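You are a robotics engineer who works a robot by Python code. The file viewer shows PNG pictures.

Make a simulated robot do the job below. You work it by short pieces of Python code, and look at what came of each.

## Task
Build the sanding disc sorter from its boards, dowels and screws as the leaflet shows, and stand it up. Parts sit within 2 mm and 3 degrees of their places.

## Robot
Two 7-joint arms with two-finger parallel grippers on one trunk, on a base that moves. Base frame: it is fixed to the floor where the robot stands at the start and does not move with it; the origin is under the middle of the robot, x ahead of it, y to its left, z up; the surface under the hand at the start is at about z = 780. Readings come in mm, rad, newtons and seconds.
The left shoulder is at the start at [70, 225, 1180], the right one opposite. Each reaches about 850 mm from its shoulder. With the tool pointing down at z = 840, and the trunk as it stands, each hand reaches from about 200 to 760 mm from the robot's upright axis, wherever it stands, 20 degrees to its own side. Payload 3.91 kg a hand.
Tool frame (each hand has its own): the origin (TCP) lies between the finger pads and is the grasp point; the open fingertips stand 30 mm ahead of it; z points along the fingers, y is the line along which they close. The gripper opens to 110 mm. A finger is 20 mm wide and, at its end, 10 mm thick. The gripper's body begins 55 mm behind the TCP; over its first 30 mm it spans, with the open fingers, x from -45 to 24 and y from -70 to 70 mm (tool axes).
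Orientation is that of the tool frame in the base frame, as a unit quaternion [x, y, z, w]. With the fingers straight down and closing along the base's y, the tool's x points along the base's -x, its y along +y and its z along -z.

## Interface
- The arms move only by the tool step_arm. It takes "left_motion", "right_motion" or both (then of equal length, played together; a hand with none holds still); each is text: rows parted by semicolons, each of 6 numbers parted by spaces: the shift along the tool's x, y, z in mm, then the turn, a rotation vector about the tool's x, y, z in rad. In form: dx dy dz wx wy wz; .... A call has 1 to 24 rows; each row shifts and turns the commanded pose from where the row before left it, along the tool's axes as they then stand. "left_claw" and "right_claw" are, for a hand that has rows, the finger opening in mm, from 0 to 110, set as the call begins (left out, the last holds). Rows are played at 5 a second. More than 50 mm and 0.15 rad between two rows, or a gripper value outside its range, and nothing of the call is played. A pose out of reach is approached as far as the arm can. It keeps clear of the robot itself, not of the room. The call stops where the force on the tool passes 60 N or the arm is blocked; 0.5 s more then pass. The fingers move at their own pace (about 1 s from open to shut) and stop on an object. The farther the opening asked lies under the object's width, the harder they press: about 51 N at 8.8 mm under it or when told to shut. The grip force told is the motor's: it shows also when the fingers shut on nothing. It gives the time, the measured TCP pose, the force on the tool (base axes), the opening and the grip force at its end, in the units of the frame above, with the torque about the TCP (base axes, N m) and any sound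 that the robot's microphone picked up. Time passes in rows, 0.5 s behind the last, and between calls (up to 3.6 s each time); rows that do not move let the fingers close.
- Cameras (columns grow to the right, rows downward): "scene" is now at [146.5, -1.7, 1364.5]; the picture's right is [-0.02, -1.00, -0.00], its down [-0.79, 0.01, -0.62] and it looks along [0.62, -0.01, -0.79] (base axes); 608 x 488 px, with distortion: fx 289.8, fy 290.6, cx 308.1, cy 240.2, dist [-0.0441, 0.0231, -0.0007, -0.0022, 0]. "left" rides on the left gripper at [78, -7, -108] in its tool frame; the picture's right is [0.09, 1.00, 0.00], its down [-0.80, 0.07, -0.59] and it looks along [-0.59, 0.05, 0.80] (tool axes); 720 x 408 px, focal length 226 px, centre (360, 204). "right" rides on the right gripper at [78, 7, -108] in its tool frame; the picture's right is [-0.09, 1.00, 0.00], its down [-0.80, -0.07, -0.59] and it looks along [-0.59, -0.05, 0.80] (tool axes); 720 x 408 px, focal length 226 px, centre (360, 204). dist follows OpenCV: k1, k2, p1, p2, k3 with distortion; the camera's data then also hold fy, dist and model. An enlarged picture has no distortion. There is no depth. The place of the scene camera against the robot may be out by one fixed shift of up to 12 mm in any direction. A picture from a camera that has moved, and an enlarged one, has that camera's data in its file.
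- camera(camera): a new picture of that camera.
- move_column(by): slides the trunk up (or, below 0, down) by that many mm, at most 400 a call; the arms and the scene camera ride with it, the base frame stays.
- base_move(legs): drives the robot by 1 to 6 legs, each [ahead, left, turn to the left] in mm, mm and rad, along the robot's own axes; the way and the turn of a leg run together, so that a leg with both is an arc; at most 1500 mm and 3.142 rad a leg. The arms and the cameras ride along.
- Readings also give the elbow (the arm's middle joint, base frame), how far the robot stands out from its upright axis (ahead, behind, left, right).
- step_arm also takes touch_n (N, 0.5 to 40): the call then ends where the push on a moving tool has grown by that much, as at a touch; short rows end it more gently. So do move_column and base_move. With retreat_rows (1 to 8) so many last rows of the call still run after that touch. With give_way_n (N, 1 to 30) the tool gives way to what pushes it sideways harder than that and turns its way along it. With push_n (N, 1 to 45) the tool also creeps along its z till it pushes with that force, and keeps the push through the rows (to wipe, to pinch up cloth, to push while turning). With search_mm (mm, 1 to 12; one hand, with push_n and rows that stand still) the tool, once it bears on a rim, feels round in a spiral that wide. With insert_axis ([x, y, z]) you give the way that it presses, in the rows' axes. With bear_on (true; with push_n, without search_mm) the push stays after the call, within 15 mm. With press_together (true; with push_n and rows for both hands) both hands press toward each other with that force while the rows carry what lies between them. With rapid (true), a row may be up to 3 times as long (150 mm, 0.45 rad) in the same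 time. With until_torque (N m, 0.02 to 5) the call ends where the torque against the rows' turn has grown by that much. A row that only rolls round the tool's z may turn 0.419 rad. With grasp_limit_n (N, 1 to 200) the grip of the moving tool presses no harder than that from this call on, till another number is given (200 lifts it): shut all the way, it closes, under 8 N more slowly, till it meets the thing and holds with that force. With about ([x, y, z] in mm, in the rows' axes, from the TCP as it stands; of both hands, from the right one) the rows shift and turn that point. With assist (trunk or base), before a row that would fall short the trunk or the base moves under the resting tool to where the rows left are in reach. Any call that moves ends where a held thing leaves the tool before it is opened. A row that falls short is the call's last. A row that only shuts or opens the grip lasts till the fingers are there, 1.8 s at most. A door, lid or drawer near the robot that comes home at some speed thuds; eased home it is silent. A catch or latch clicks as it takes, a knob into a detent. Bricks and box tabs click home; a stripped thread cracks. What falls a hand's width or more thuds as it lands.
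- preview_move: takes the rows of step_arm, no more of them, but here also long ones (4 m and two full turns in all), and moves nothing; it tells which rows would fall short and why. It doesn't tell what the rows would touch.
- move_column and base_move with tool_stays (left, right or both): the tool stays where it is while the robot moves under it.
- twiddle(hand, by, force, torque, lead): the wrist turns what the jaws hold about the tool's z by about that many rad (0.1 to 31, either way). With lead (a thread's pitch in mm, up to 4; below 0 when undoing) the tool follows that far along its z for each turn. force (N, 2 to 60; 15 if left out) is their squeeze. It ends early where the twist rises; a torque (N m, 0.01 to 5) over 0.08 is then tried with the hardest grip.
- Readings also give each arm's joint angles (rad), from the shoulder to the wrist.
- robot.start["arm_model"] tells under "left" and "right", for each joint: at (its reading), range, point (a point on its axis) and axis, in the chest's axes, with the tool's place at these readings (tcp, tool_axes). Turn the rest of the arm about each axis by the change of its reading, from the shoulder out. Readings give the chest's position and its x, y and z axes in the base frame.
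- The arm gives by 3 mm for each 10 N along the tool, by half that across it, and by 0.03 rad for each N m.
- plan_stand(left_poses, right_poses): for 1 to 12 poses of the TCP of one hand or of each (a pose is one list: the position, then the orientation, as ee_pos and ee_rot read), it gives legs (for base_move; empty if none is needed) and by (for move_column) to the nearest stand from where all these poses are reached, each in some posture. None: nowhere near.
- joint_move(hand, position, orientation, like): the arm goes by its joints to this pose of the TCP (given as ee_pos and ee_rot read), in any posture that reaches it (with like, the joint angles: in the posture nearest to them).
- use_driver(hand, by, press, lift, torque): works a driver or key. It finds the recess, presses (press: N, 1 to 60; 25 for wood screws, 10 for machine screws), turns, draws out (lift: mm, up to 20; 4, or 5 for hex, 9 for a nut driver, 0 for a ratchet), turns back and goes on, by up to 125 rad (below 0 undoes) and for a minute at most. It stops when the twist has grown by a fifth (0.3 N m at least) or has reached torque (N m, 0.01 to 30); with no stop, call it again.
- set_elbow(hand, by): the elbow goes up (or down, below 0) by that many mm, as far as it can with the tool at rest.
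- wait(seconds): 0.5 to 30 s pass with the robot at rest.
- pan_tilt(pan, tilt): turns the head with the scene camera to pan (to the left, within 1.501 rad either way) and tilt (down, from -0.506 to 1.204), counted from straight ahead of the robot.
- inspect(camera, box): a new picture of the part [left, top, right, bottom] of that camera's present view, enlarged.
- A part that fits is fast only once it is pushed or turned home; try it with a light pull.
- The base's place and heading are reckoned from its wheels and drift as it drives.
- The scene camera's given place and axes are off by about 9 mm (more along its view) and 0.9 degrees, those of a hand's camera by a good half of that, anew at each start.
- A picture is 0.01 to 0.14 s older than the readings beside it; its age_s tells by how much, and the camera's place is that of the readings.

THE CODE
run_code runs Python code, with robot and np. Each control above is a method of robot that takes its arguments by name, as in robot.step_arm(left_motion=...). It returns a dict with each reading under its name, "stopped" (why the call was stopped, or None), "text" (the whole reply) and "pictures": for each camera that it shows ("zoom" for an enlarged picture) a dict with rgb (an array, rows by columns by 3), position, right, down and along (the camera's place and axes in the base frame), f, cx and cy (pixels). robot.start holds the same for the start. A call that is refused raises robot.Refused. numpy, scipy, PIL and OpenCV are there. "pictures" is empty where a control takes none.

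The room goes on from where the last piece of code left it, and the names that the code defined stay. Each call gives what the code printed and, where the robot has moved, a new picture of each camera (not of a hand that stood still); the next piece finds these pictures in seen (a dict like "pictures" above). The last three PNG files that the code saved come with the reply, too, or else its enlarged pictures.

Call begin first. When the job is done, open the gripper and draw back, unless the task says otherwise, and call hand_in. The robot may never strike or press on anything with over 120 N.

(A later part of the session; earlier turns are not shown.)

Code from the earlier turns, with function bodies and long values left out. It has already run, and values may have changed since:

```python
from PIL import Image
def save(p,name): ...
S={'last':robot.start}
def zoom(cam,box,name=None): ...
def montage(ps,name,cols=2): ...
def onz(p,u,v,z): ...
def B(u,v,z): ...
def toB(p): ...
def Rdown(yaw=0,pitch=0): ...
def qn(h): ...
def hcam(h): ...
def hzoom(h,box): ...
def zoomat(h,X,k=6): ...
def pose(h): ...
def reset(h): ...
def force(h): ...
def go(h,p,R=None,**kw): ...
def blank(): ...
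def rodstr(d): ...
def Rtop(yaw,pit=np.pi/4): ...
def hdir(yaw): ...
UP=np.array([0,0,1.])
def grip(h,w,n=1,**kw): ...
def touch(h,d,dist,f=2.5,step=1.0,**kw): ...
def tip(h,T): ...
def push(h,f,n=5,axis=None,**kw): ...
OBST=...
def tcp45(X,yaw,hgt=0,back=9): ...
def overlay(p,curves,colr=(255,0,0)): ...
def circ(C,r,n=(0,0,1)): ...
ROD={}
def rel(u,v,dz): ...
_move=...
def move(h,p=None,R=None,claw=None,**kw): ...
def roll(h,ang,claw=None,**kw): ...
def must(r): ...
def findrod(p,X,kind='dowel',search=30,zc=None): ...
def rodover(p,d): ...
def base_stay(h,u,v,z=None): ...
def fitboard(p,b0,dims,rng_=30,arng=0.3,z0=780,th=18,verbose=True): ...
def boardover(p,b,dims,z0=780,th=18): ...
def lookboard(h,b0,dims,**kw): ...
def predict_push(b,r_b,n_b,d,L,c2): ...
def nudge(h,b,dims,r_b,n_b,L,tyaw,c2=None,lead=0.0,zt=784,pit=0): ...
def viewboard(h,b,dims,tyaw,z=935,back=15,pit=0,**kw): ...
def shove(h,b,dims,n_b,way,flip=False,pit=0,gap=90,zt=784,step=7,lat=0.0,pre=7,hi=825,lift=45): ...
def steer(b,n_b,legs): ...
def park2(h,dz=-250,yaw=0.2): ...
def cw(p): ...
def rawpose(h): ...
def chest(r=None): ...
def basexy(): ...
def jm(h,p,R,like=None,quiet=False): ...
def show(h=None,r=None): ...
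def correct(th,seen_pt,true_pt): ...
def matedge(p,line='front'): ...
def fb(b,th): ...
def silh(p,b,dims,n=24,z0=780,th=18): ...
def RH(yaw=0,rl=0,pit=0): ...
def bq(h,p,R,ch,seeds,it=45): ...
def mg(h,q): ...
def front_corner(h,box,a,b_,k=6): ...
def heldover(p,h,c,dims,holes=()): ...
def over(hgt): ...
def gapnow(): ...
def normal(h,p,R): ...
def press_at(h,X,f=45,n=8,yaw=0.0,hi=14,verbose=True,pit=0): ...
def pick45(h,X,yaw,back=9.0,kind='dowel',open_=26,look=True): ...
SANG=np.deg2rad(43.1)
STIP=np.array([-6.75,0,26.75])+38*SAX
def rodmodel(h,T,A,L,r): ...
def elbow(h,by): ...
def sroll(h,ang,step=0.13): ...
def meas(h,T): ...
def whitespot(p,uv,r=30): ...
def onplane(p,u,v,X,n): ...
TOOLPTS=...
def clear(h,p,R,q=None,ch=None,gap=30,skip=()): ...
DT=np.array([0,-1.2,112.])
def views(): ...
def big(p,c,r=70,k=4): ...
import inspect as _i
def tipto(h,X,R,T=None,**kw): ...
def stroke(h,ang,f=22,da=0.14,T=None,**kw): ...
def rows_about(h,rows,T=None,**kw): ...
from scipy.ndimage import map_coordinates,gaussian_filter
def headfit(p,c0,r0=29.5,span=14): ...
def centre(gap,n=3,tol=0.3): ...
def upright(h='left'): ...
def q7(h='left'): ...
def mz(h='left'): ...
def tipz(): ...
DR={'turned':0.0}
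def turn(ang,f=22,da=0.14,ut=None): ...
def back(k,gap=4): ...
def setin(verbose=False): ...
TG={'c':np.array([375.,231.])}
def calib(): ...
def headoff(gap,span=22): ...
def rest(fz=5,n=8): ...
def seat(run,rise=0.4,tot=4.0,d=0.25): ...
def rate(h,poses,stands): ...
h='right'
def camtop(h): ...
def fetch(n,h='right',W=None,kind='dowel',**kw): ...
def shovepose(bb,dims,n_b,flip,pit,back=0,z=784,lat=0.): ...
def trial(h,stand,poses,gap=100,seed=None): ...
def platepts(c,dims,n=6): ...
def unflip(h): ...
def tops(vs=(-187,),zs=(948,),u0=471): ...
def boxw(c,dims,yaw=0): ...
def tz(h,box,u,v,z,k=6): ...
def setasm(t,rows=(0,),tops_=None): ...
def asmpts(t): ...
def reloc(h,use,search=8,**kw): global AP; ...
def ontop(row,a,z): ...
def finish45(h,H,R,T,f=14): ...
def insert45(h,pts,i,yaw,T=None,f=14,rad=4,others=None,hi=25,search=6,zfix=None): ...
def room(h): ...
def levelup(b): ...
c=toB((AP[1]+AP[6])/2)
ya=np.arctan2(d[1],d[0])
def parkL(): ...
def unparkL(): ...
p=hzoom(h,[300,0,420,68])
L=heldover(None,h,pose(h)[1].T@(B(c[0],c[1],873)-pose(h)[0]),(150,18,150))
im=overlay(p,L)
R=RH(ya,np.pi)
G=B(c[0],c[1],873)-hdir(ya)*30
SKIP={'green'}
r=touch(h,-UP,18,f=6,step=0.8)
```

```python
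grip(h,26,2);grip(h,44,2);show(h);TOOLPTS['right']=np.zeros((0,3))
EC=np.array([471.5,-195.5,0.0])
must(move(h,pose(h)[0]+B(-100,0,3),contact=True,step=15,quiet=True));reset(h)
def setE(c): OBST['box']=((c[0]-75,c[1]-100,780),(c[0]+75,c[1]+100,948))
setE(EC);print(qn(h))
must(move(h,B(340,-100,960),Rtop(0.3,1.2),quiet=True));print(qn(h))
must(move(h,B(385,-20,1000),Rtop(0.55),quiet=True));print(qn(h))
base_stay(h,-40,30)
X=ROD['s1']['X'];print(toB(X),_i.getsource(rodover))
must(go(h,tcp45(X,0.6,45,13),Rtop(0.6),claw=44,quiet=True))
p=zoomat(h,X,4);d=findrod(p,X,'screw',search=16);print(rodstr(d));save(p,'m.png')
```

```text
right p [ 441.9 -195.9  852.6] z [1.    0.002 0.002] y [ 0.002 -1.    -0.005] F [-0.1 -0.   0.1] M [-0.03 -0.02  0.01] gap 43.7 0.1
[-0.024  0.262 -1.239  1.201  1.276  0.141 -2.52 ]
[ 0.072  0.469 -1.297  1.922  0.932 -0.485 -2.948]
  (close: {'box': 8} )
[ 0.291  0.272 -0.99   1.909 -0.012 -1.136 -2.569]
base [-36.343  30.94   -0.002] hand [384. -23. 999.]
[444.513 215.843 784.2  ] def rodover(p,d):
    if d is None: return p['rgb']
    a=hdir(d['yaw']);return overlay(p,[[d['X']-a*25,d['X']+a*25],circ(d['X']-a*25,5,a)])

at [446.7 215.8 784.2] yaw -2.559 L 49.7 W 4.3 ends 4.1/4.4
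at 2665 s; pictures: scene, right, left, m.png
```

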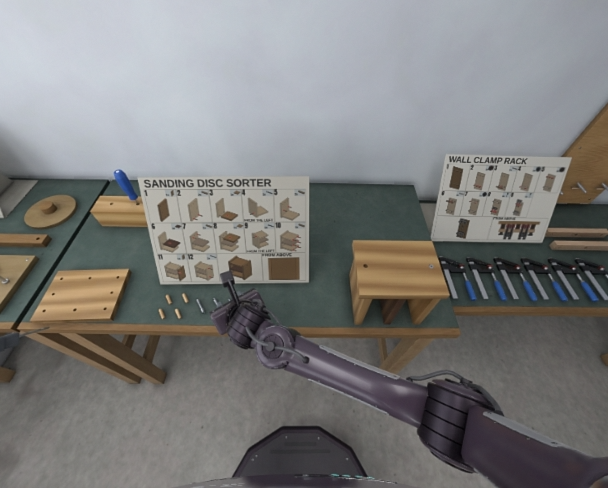

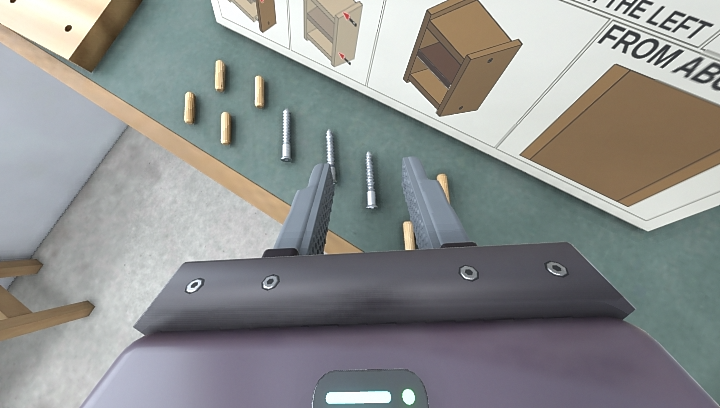

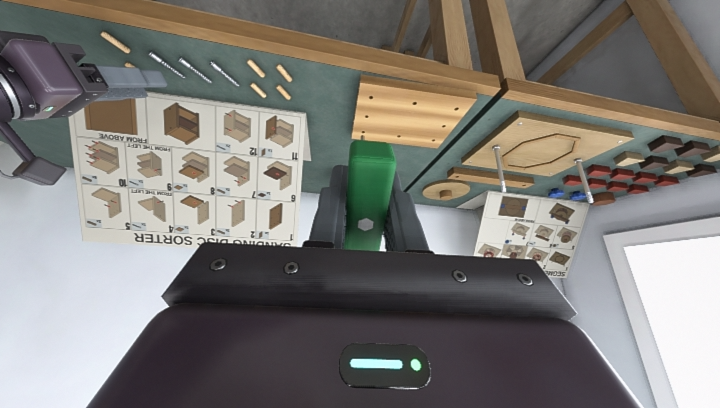

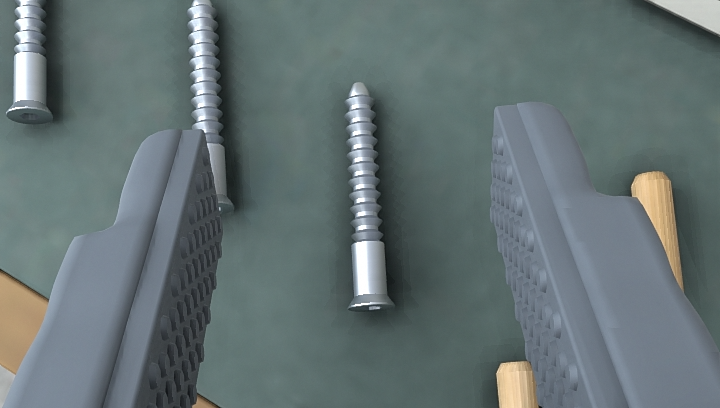

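```python
a=onz(p,358,83,783.3);b_=onz(p,372,303,785);print(toB(a),toB(b_),np.linalg.norm(a-b_))
dd=toB(a-b_);ys=np.arctan2(dd[1],dd[0]);Xs=(a+b_)/2;print(toB(Xs),ys)
ims=list(pick45(h,Xs,ys,back=13,kind='screw',open_=22,look=False))
must(move(h,B(385,40,1015),Rtop(0.55),quiet=True));print(qn(h))
base_stay(h,-60,-20)
must(roll(h,np.pi,quiet=True));print(qn(h))
HS=B(EC[0],EC[1]+78,948);Rs=Rdown(0.4,SANG)
must(move(h,B(385,-60,1060),Rs,quiet=True))
must(go(h,HS+UP*25-Rs@STIP,Rs));print(qn(h))
p=hzoom(h,[305,90,425,158]);ims.append(overlay(p,[circ(HS,5.5,UP)]+[circ(tip(h,STIP),1.5,UP)]))
montage(ims,'m.png');blank()
```

```text
[467.912 229.997 783.3  ] [427.176 202.299 785.   ] 49.29017559884506
[447.544 216.148 784.15 ] 0.5971390934787082
  touch 0.9 True gap 5.1
[ 0.096  0.476 -0.766  2.166 -0.267 -1.11  -2.443]
base [-64.91  -20.89    0.002] hand [ 387.   40. 1013.]
[-0.157 -0.12  -0.684  2.002  0.496 -1.098 -0.506]
right p [ 450.  -126.1 1024.3] z [ 0.629  0.27  -0.73 ] y [-0.391  0.92   0.003] F [-0.5  0.   0.3] M [-0.02 -0.01  0.01] gap 5.1 51.1
[-0.094 -0.14  -0.026  2.066 -0.496 -1.237  0.093]
at 2682 s; pictures: scene, right, left, m.png, n.png
```

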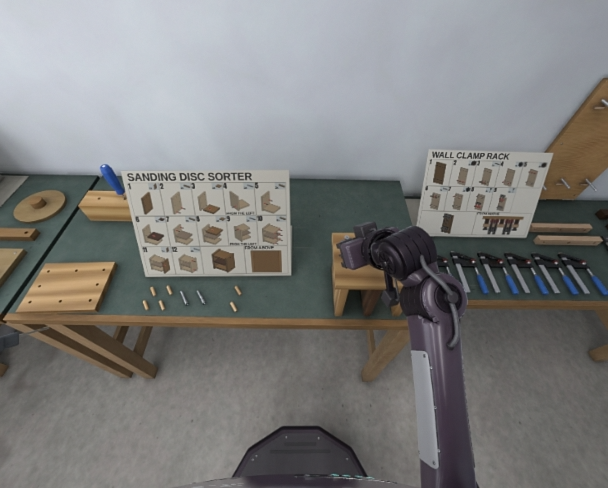

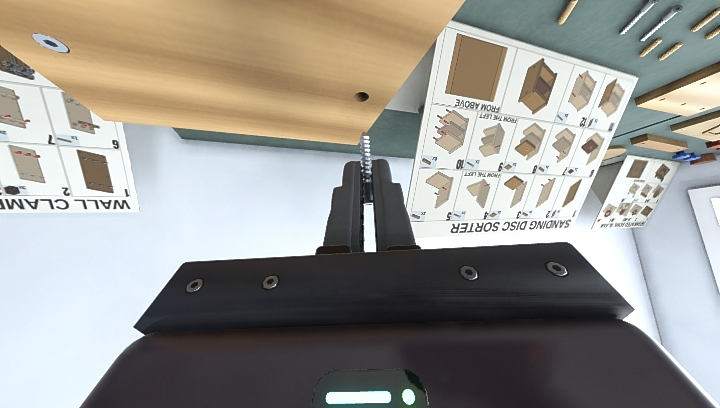

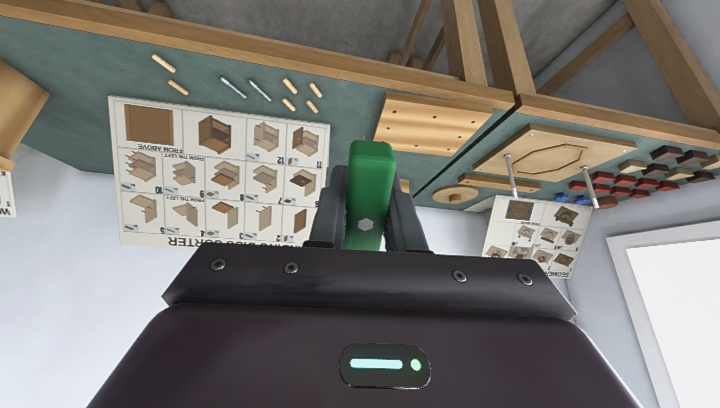

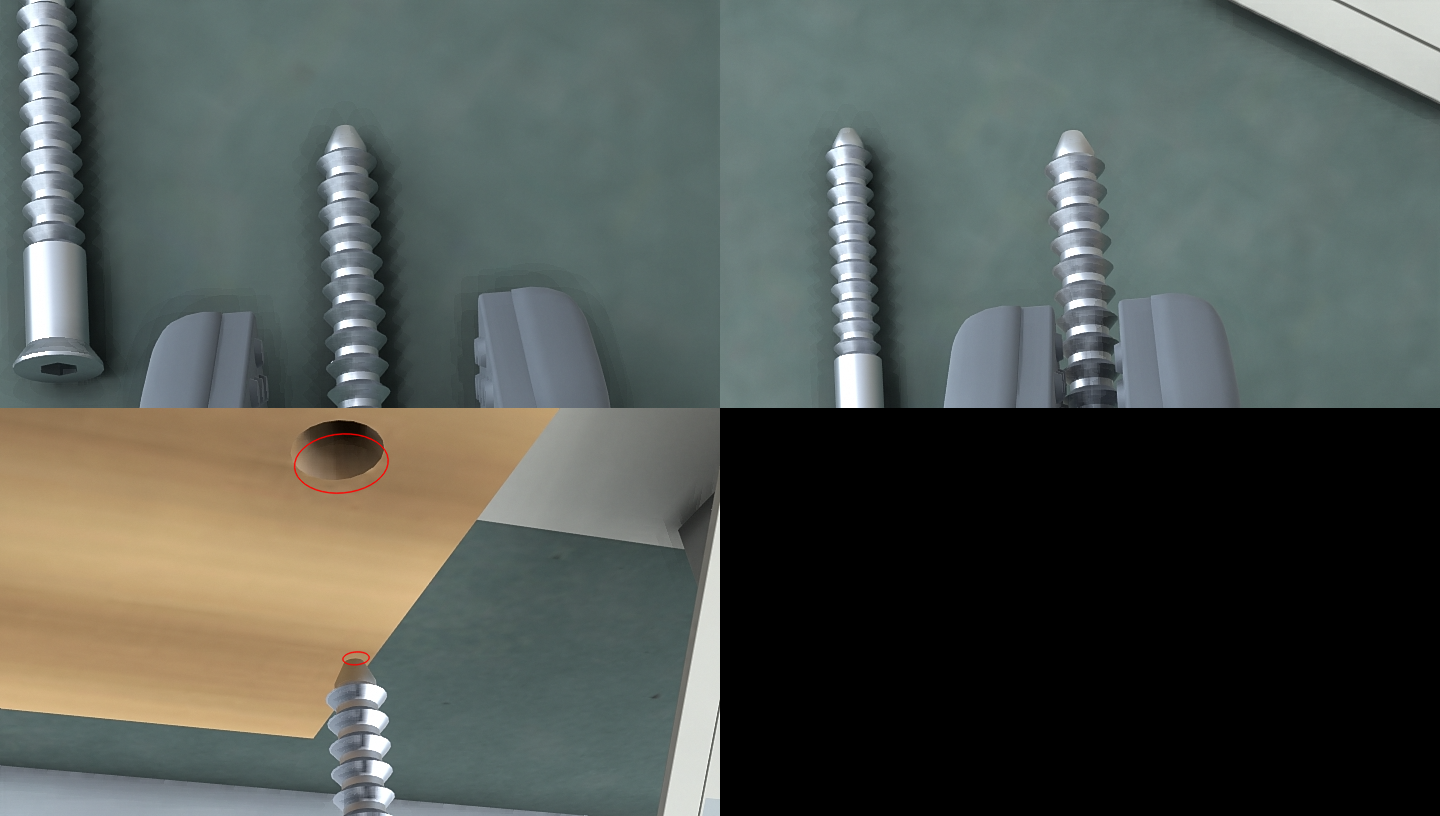

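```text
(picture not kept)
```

```python
HS=onz(p,337.5,42,948);print(toB(HS));room(h)
move(h,HS+UP*3-Rs@STIP,Rs,step=10,tail=1,quiet=True)
p=hzoom(h,[305,90,425,158]);ims=[overlay(p,[circ(HS,5.5,UP)])]
r=touch(h,-UP,26,f=3,step=1.1);dep=948-meas(h,STIP)[2];print(r['stopped'],'depth',dep);show(h)
ims.append(hzoom(h,[305,120,425,188]));montage(ims,'m.png');blank()
```

```text
[ 469.099 -118.823  948.   ]
  room {'box': 47} [-0.094 -0.14  -0.026  2.066 -0.496 -1.237  0.093] [ -18. -201. 1044.]
stopped in row 13 (right hand): the force on the tool changed by as much as was asked; the commanded pose now lies on the row's line, as far along as the tool got depth 7.1076633117558
right p [ 449.3 -128.1  993.9] z [ 0.628  0.261 -0.733] y [-0.391  0.92  -0.007] F [ 1.6  0.5 -0.5] M [ 0.03 -0.07 -0.04] gap 5.1 51.4
at 2686 s; pictures: scene, right, m.png, n.png
```

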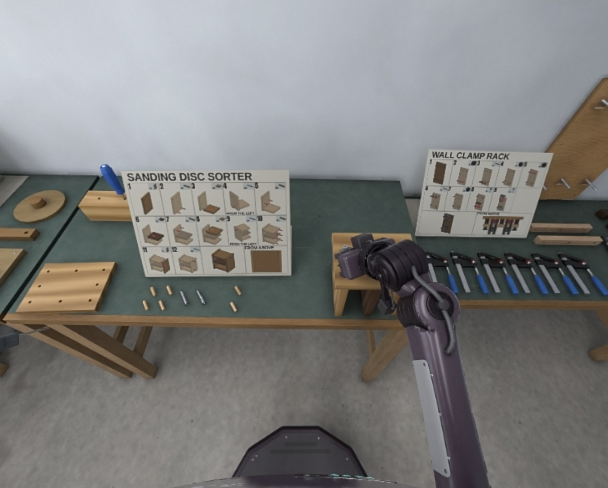

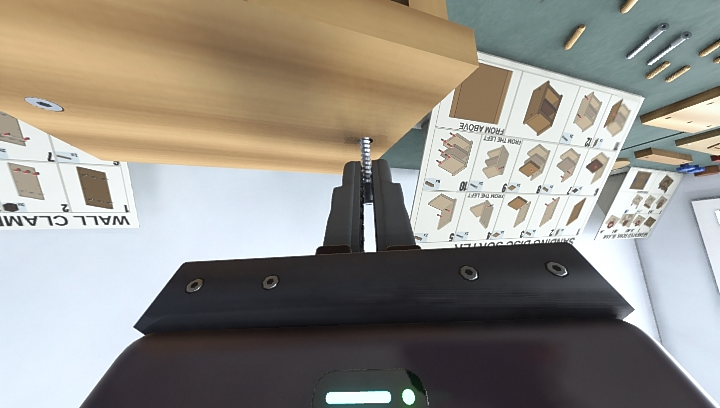

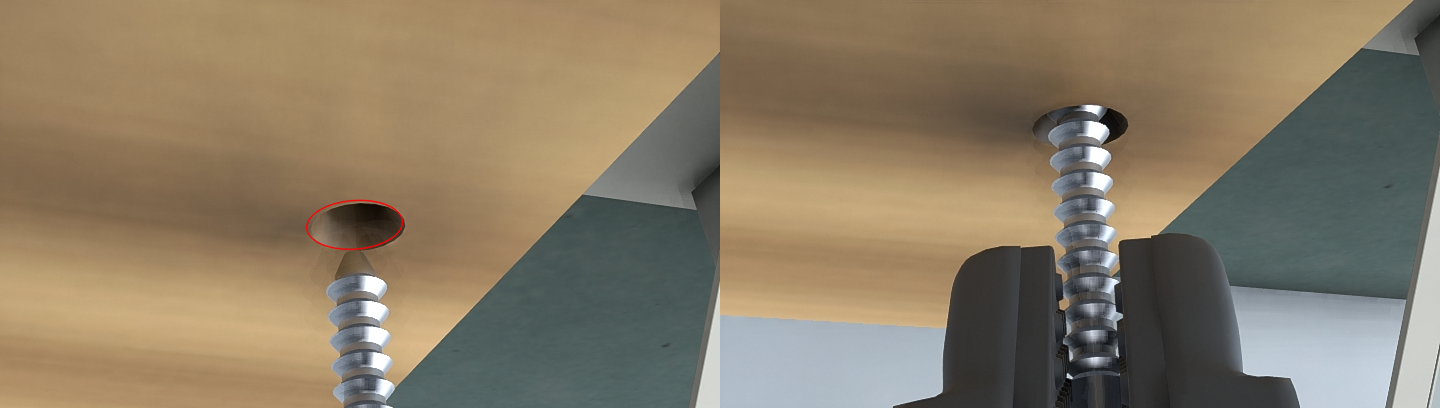

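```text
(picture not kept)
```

```python
def sink(h,top=948,goal=19):
    for k in range(6):
        F=force(h);dep=top-meas(h,STIP)[2]
        if dep>goal: break
        lat=np.array([F[0],F[1],0]);n=np.linalg.norm(lat)
        if n>1.0: _move(h,pose(h)[0]+B(*(lat/n*min(1.2,0.55*n))),contact=True,quiet=True)
        r=touch(h,-UP,24-dep,f=3.5,step=1.0);print('  depth %.1f'%(top-meas(h,STIP)[2]),force(h).round(1),bool(r['stopped']))
    return top-meas(h,STIP)[2]
sink(h)
p=hzoom(h,[305,120,425,188])
```

```text
depth 21.7 [0.3 1.5 0.7] True
at 2690 s; pictures: scene, right, 3126_zoom.png
```

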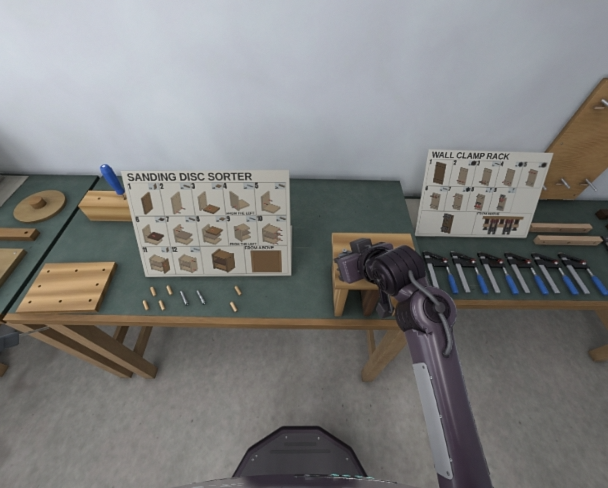

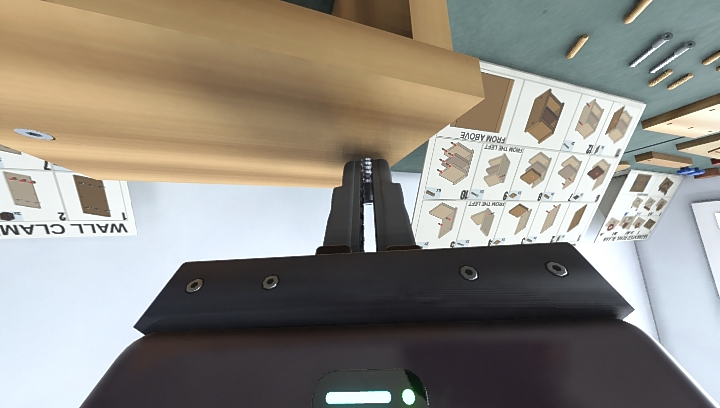

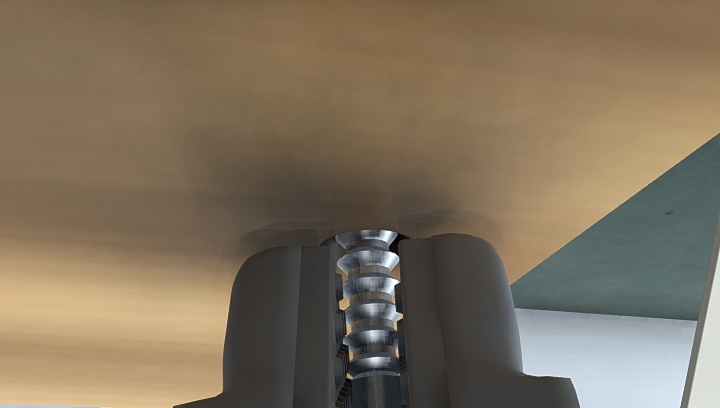

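```python
grip(h,24,2);move(h,pose(h)[0]+UP*45,step=10,contact=True,quiet=True);reset(h)
p=hcam(h);pz=zoomat(h,HS+UP*14,5)
OBST['scr']=((463,-125,948),(476,-112,978))
base_stay(h,-110,-100)
must(move(h,B(335,-190,1020),Rdown(0.15,1.1),claw=44,quiet=True));print(qn(h))
must(move(h,B(320,-196,930),RH(0,np.pi),quiet=True));print(qn(h))
must(roll(h,-np.pi,quiet=True));print(qn(h))
must(go(h,B(330,-196,855),RH(0,0)));print(qn(h))
z=hzoom(h,[300,0,420,68]);L=heldover(None,h,pose(h)[1].T@(B(470,-196.5,855)-pose(h)[0]),(150,18,150))
montage([pz,overlay(z,L)],'m.png');blank()
```

```text
base [-105.945 -101.106    0.003] hand [ 447. -126. 1025.]
[-0.152  0.541 -0.853  2.206  0.771 -0.714  0.086]
[-0.213  0.354 -0.956  1.634  1.021  0.171  0.314]
[-0.002  0.445 -1.258  1.585  1.262 -0.005 -2.71 ]
right p [ 331.3 -195.6  853.8] z [ 1.    -0.    -0.003] y [-0.    -1.     0.002] F [ 0.  -1.3 -0.8] M [-0.01 -0.01 -0.04] gap 44.6 0.1
[ 0.012  0.281 -1.208  1.192  1.225  0.12  -2.505]
at 2701 s; pictures: scene, right, left, m.png, n.png
```

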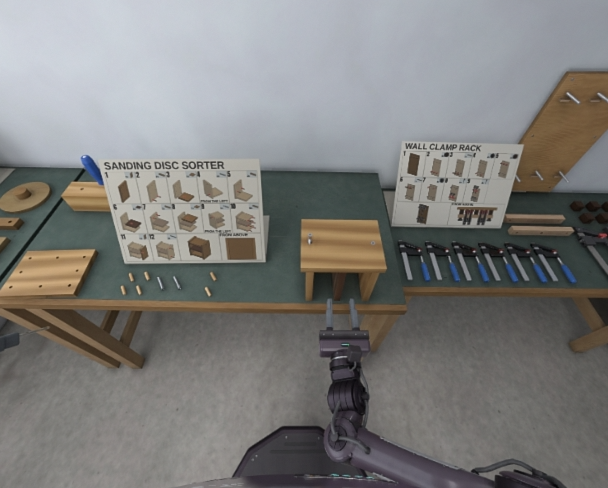

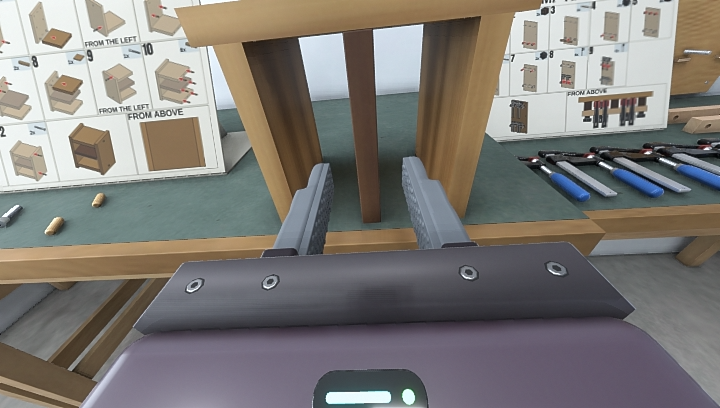

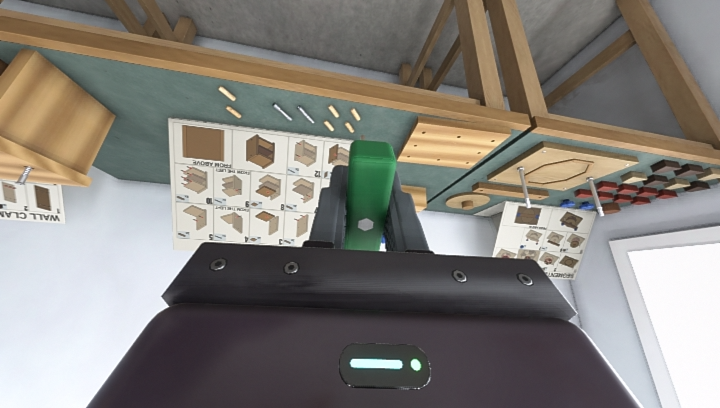

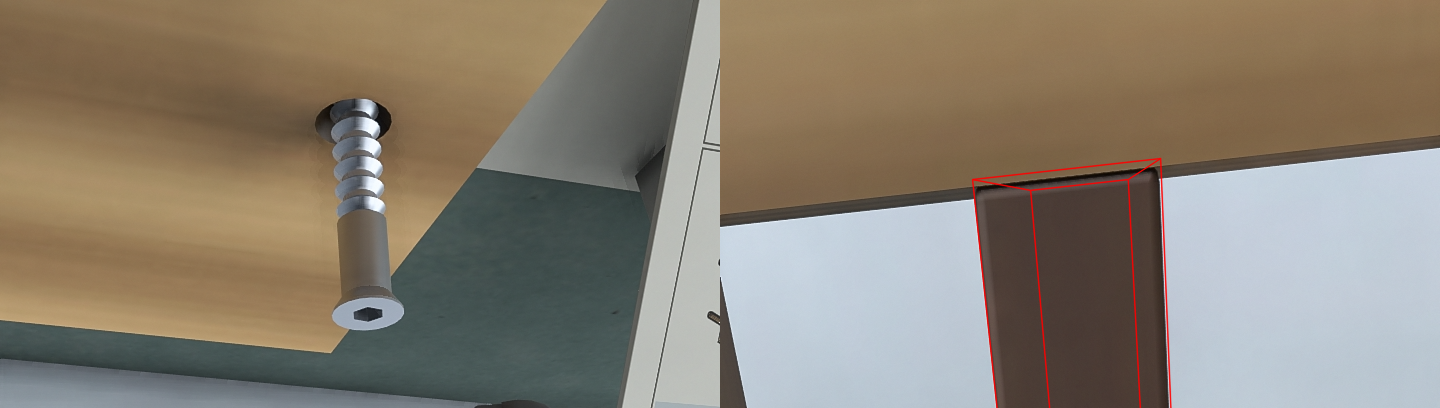

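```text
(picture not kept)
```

```python
SKIP={'green','box'}
r=move(h,B(440,-196.3,854.3),RH(0,0),step=10,touch_n=5,tail=1);print(r['stopped'])
grip(h,0,6);show(h)
base_stay(h,10,-85);show(h)
SKIP={'green'}
unparkL()
must(move('left',B(470,-60,1125),Rdown(-1.3,0.1),quiet=True))
SKIP={'green','scr'}
Rd=Rdown(-np.pi/2+0.22,0)
must(go('left',HS+UP*(29+14)-Rd@DT,Rd));print(qn('left'))
HD=HS+UP*29;h='left';a,b=views()
```

```text
right p [ 441.9 -196.3  855.8] z [ 1. -0.  0.] y [-0.    -1.     0.001] F [ 0.5 -0.1  0.2] M [ 0.02 -0.03  0.04] gap 44.6 0.1
None
right p [ 441.1 -197.2  855.5] z [ 1.    -0.008  0.015] y [-0.008 -1.    -0.002] F [-2.2 -5.3  2.2] M [-0.16 -0.92 -0.39] gap 17.9 51.5
base [  8.997 -84.269  -0.001] hand [ 440. -196.  856.]
right p [ 440.3 -196.4  856.1] z [ 1.    -0.009  0.021] y [-0.009 -1.    -0.001] F [-3.6 -3.7  1.4] M [-0.01 -0.71 -0.31] gap 17.9 50.2
left [ 1.663  1.923 -1.922  2.461 -0.824 -0.143  1.381]
left out [ 1.77   0.965 -1.815  1.972 -1.005  0.019  1.695]
left p [ 471.9 -119.4 1102. ] z [-0.008 -0.005 -1.   ] y [ 0.975  0.22  -0.008] F [-0.2 -0.5  0.4] M [ 0.   -0.06 -0.03] gap 21.2 50.7
[ 1.941  0.061 -1.936  1.532 -1.241  0.384  1.688]
at 2721 s; pictures: scene, right, left, 3162_zoom.png, 3163_zoom.png
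```

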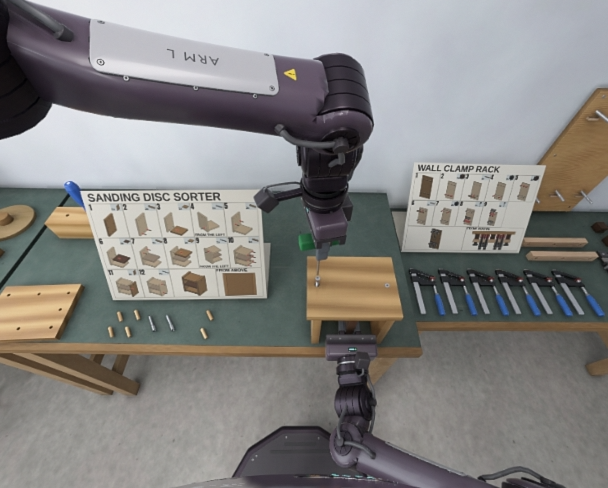

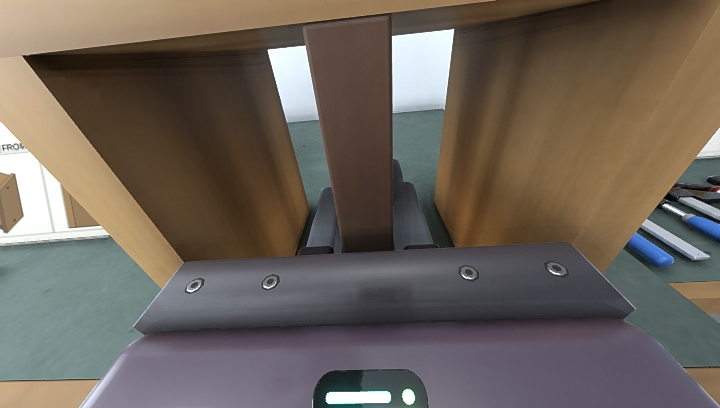

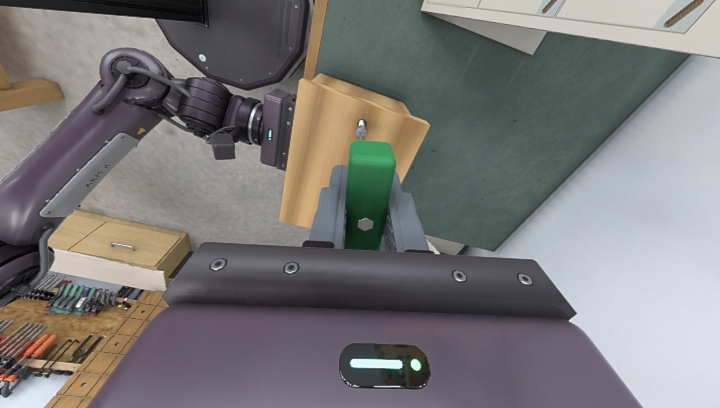

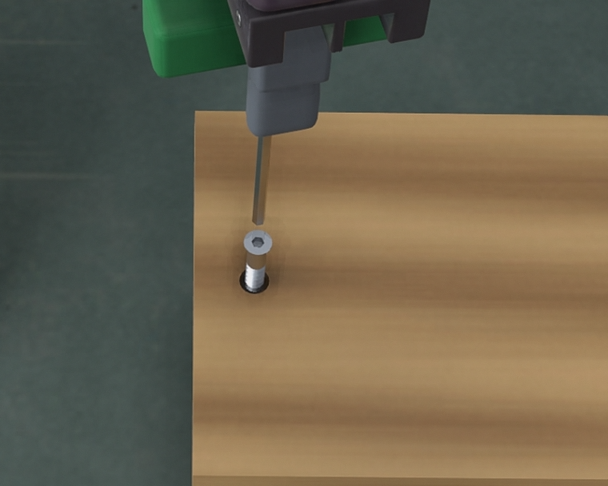

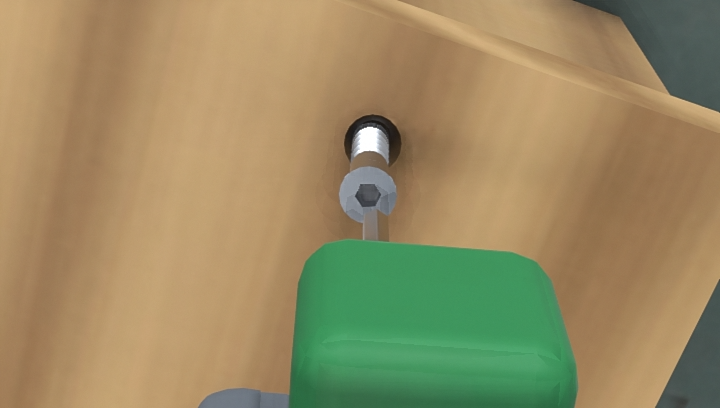

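```python
def ease(h='right',n=2,fz=0):
    for k in range(n):
        F=np.array(S['last'][h+'_contact_force'])-UP*fz;M=np.array(S['last'][h+'_moment']);R=rawpose(h)[1]
        if np.linalg.norm(F)<2 and np.linalg.norm(M)<0.2: break
        rows_about(h,[[*(R.T@F*np.array([0.12,0.12,0.22])),*(R.T@M*0.022)],[0]*6,[0]*6],T=np.zeros(3))
    show(h)
ease('right',3)
def hexang(b,c):
    g=gaussian_filter(b['rgb'].astype(float).mean(2),0.5);th=np.radians(np.arange(0,360,5));rr=np.arange(8,17,0.2);out=[]
    for t in th:
        s=map_coordinates(g,[c[1]-rr*np.cos(t)*0.96,c[0]+rr*np.sin(t)],order=1);out.append(rr[np.gradient(s).argmax()])
    out=np.array(out);ok=(np.abs(out-np.median(out))<2.2)&(np.abs(((th-np.pi)+np.pi)%(2*np.pi)-np.pi)>0.9)
    A=np.c_[np.ones(len(th)),np.cos(th),np.sin(th),np.cos(6*th),np.sin(6*th)];x=np.linalg.lstsq(A[ok],out[ok],rcond=None)[0]
    return np.arctan2(x[4],x[3])/6,np.hypot(x[3],x[4]),x[0]
TG['c']=np.array([375.,230.5])
DR['zin']=948+28.5-2.7
gap=tipz()-DR['zin']-2.7;o,b=headoff(gap);print(gap,o)
hf=headfit(b,(368,195),28,8);print(hf,hexang(b,hf[0]))
print('ref',headfit(DR['pic'],(375,220),30,10))
Image.fromarray(big(b,(370,195),45,9)).save('m.png')
```

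```text
right p [ 440.2 -198.7  856.5] z [ 0.999 -0.019  0.051] y [-0.019 -1.    -0.   ] F [ 1.2 -2.6 -4.3] M [-0.05 -0.53 -0.26] gap 17.9 51.4
13.709038432917556 [-0.582 -1.991]
(array([363.082, 198.294]), np.float64(29.170601522456035), 53, 0.2865415399144471) (np.float64(0.48670089262495747), np.float64(0.6519122620949875), np.float64(12.01347451322078))
ref (array([374.331, 216.774]), np.float64(30.609318949863656), 41, 0.5033793820133887)
at 2724 s; pictures: scene, m.png
```

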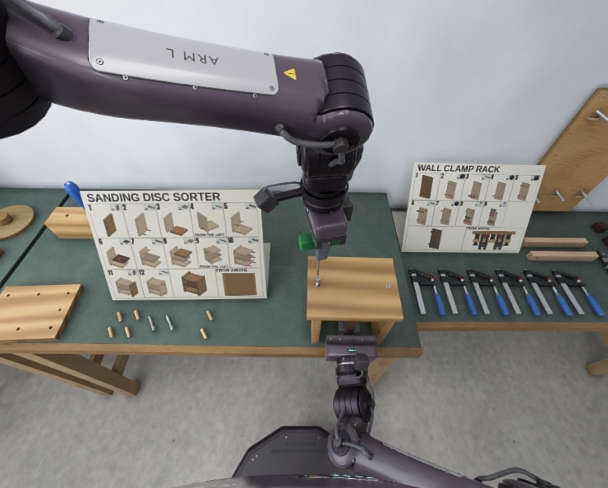

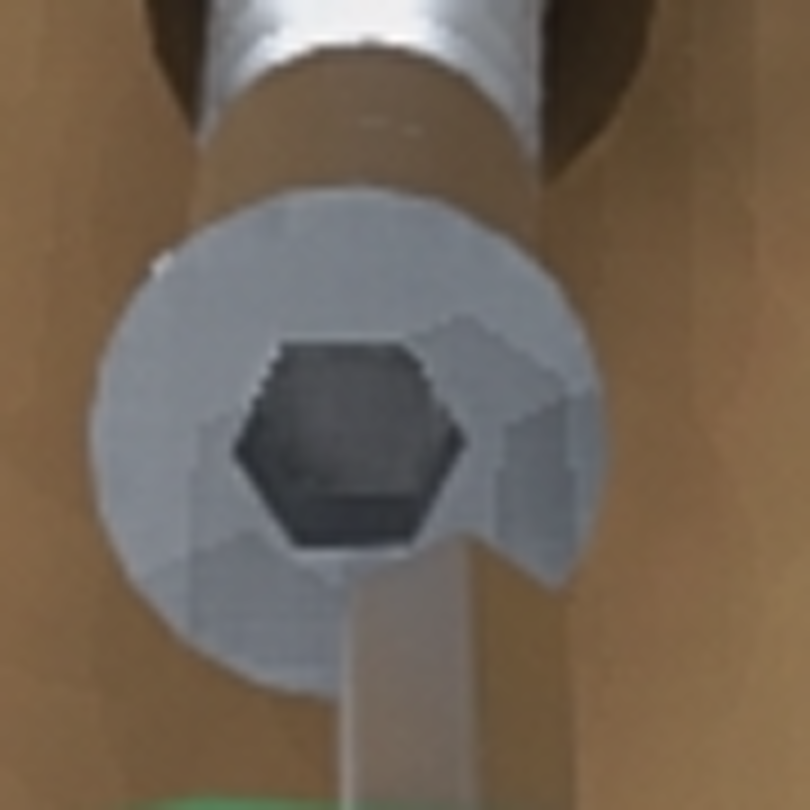

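```python
pr=hcam('right');ps=zoom('scene',[300,295,410,365]);pl=hcam('left')
def cornerfit(c,yaw): return boxw((c[0],c[1],939),(150,200,18),yaw)+boxw((c[0],c[1]+78,855),(150,18,150),yaw)+boxw((c[0],c[1]-78,855),(150,18,150),yaw)+boxw((c[0],c[1],855),(150,18,150),yaw)
L=cornerfit((469.5,-198),-0.015)
montage([overlay(pr,L),overlay(hzoom('left',[260,60,460,173]),L),ps],'m.png');blank()
```

```text
at 2724 s; pictures: m.png, n.png
```

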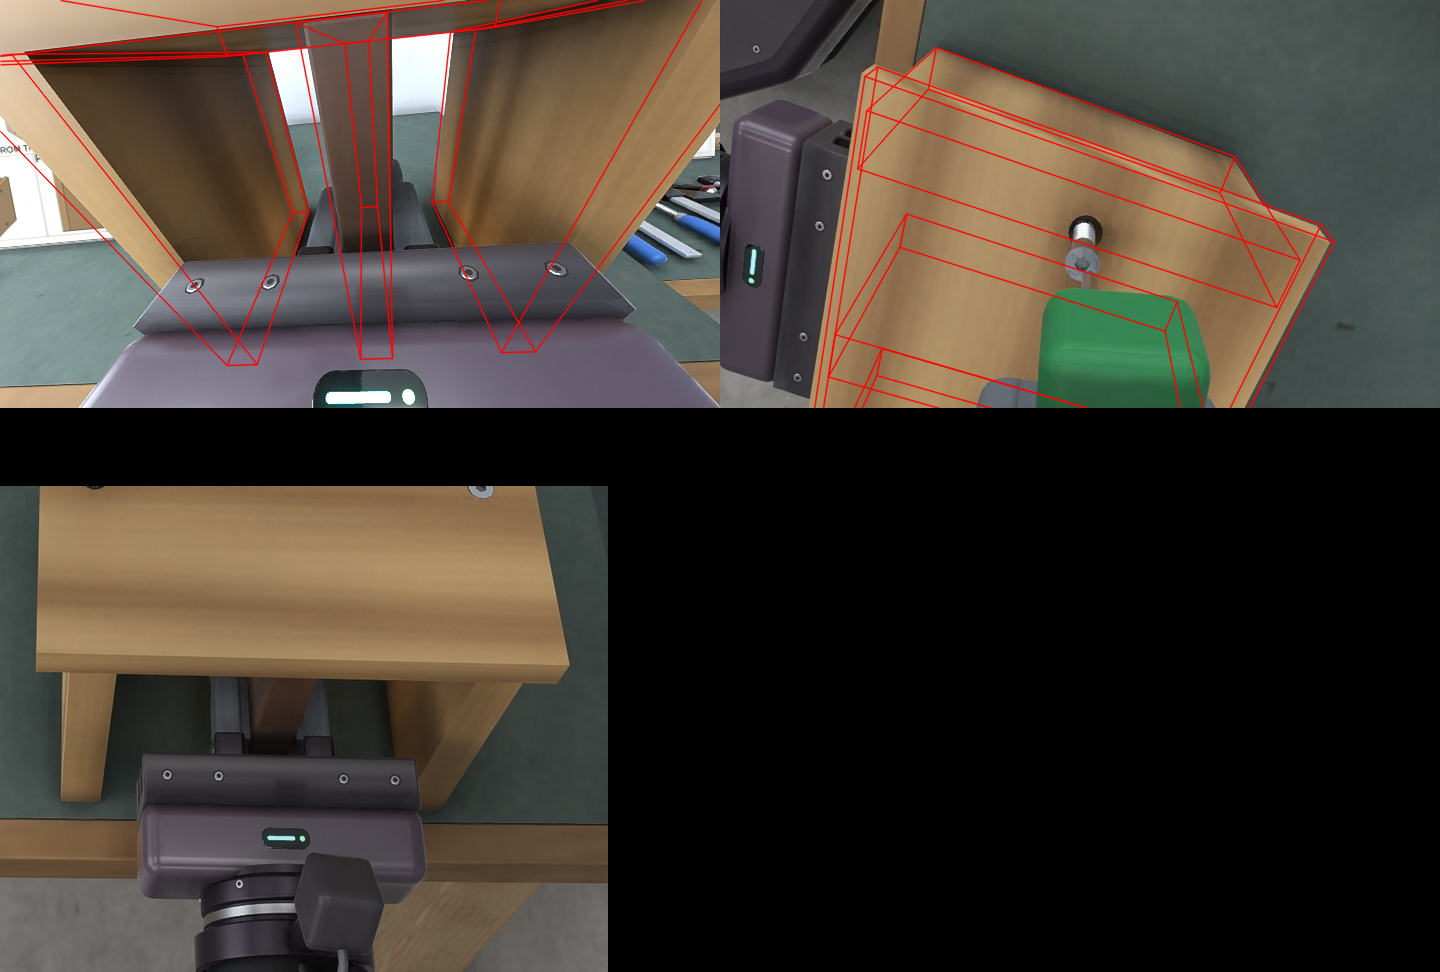

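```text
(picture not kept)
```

```python
def regrip(P,R):
    grip('right',27,2);reset('right');_move('right',P,R,contact=True,n=3,tail=2,quiet=True);grip('right',0,4);show('right');DR['ref']=(P,R)
regrip(B(440,-197.6,854.5),RH(-0.015,0))
def alignhex(gap):
    for k in range(3):
        o,b=headoff(gap,span=26);hf=headfit(b,TG['c']+np.array([o[1]*5.9,-(gap+2.7)*2.1-o[0]*5.7]),29,6);an,amp,r0=hexang(b,hf[0]);print('  off',o.round(2),'hex %.3f amp %.2f'%(an,amp))
        an=(an+0.03+np.pi/6)%(np.pi/3)-np.pi/6
        if an>0.35 and q7()<1.9: an-=np.pi/3
        if abs(an)<0.035 and np.linalg.norm(o)<0.6: break
        n=int(np.ceil(abs(an)/0.14))+1;rows_about('left',[[o[0],o[1],0,0,0,0]]+[[0,0,0,0,0,an/n]]*n+[[0]*6]*2)
    return b
upright();b=alignhex(tipz()-DR['zin']-2.7);print(q7(),qn('left'))
rows_about('left',[[0,0,(tipz()-DR['zin']-2.7-4)/3,0,0,0]]*3+[[0]*6]*2)
a,b2=views();montage([big(b,(375,198),45,6),big(b2,(375,210),45,6),big(a,(257,240),45,6)],'m.png',3);blank()
```

```text
right p [ 441.4 -199.   855.7] z [ 1.    -0.019 -0.001] y [-0.019 -1.     0.003] F [ 0.9 -2.3 -0.1] M [ 0.21 -0.55 -0.1 ] gap 17.8 51.3
  off [-0.4  -2.86] hex 0.475 amp 0.67
  off [-1.72 -1.95] hex -0.057 amp 0.47
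  off [0.24 0.54] hex -0.029 amp 0.55
2.272 [ 1.955  0.051 -1.946  1.545 -1.227  0.391  2.272]
at 2735 s; pictures: scene, right, left, m.png, n.png
```

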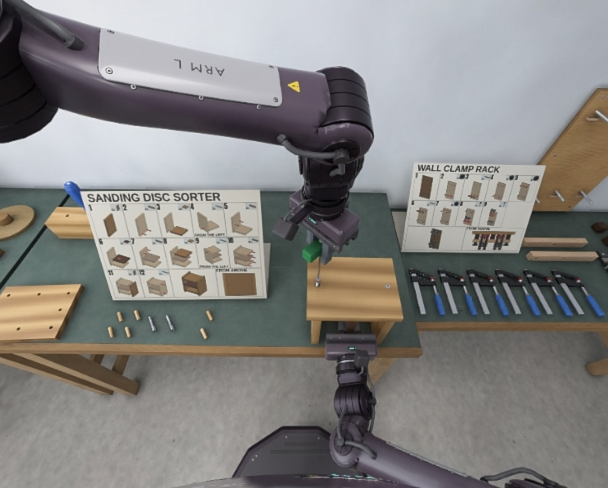

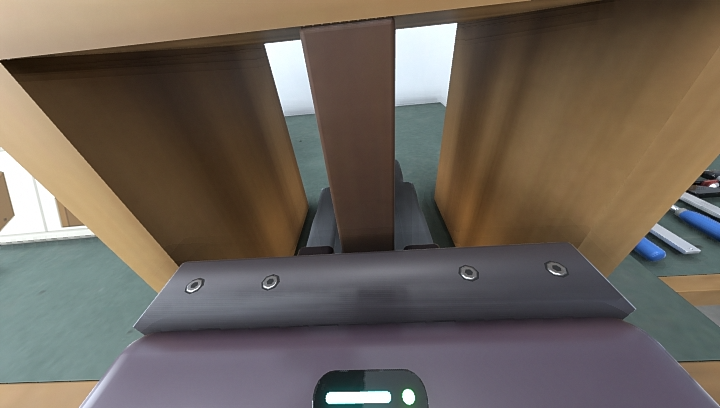

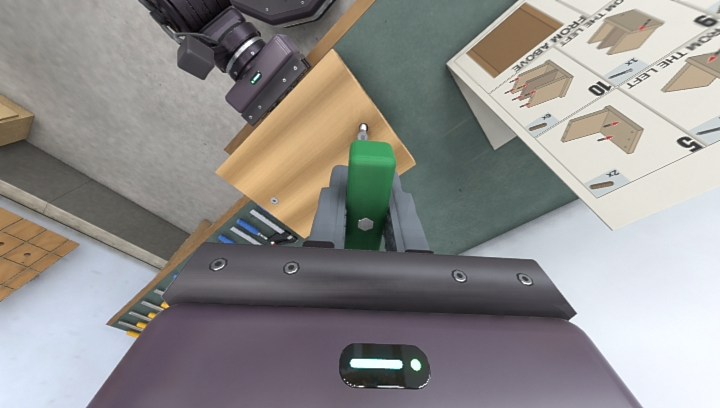

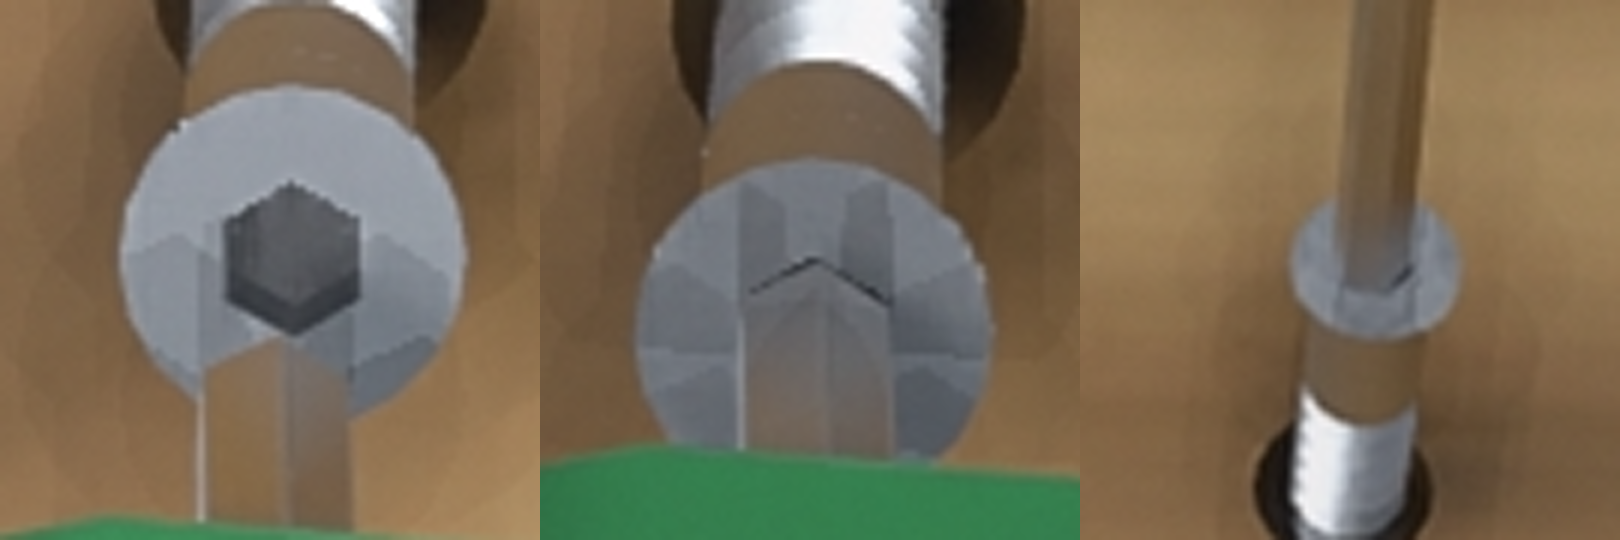

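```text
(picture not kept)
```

```python
z0=tipz();r=touch('left',-UP,8,f=3,step=0.6);reset('left');print(r['stopped'],z0,tipz());show('left')
a,b2=views();ims=[big(b2,(375,210),45,6),big(a,(257,250),45,6)]
push('left',18,n=4);turn(5*np.pi/3);print(calib(),qn('left'))
a,b2=views();ims+=[big(b2,(375,210),45,6),big(a,(257,250),45,6)]
montage(ims,'m.png',2);blank()
```

```text
stopped in row 6 (left hand): the force on the tool changed by as much as was asked; the commanded pose now lies on the row's line, as far along as the tool got 981.203194149125 977.8031941491249
left p [ 467.5 -122.1 1089.8] z [-0.004  0.001 -1.   ] y [ 0.707  0.707 -0.002] F [ 0.1  0.3 -0.8] M [-0.   -0.04  0.02] gap 21.2 51.1
  !! the left upper arm leant on something, up to 78 N
  !! hardest press of base, trunk or arm so far: 74 N
  !! stops so far: 1
  !! stopped in row 10 (right hand): the arm was blocked; the commanded pose is now the measured one
turn 5.24 tip [ 470.2 -121.9  973.1] F [ 0.3  0.7 -1.3] Mz -0.03 gap 21.2 q7 -1.662 | right [ 440.3 -199.1  856.4] [-3.5 -3.   1.1] stopped in row 10 (right hand): the arm was blocked; the commanded pose is now the measured one
(array([374.811, 225.768]), np.float64(30.69431552571531), 38, 0.1663450166296272) [ 2.384 -0.286 -2.559  1.662 -0.274  0.684 -1.662]
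at 2747 s; hardest press of base, trunk or arm so far: 74 N; pictures: scene, right, left, m.png, n.png
```

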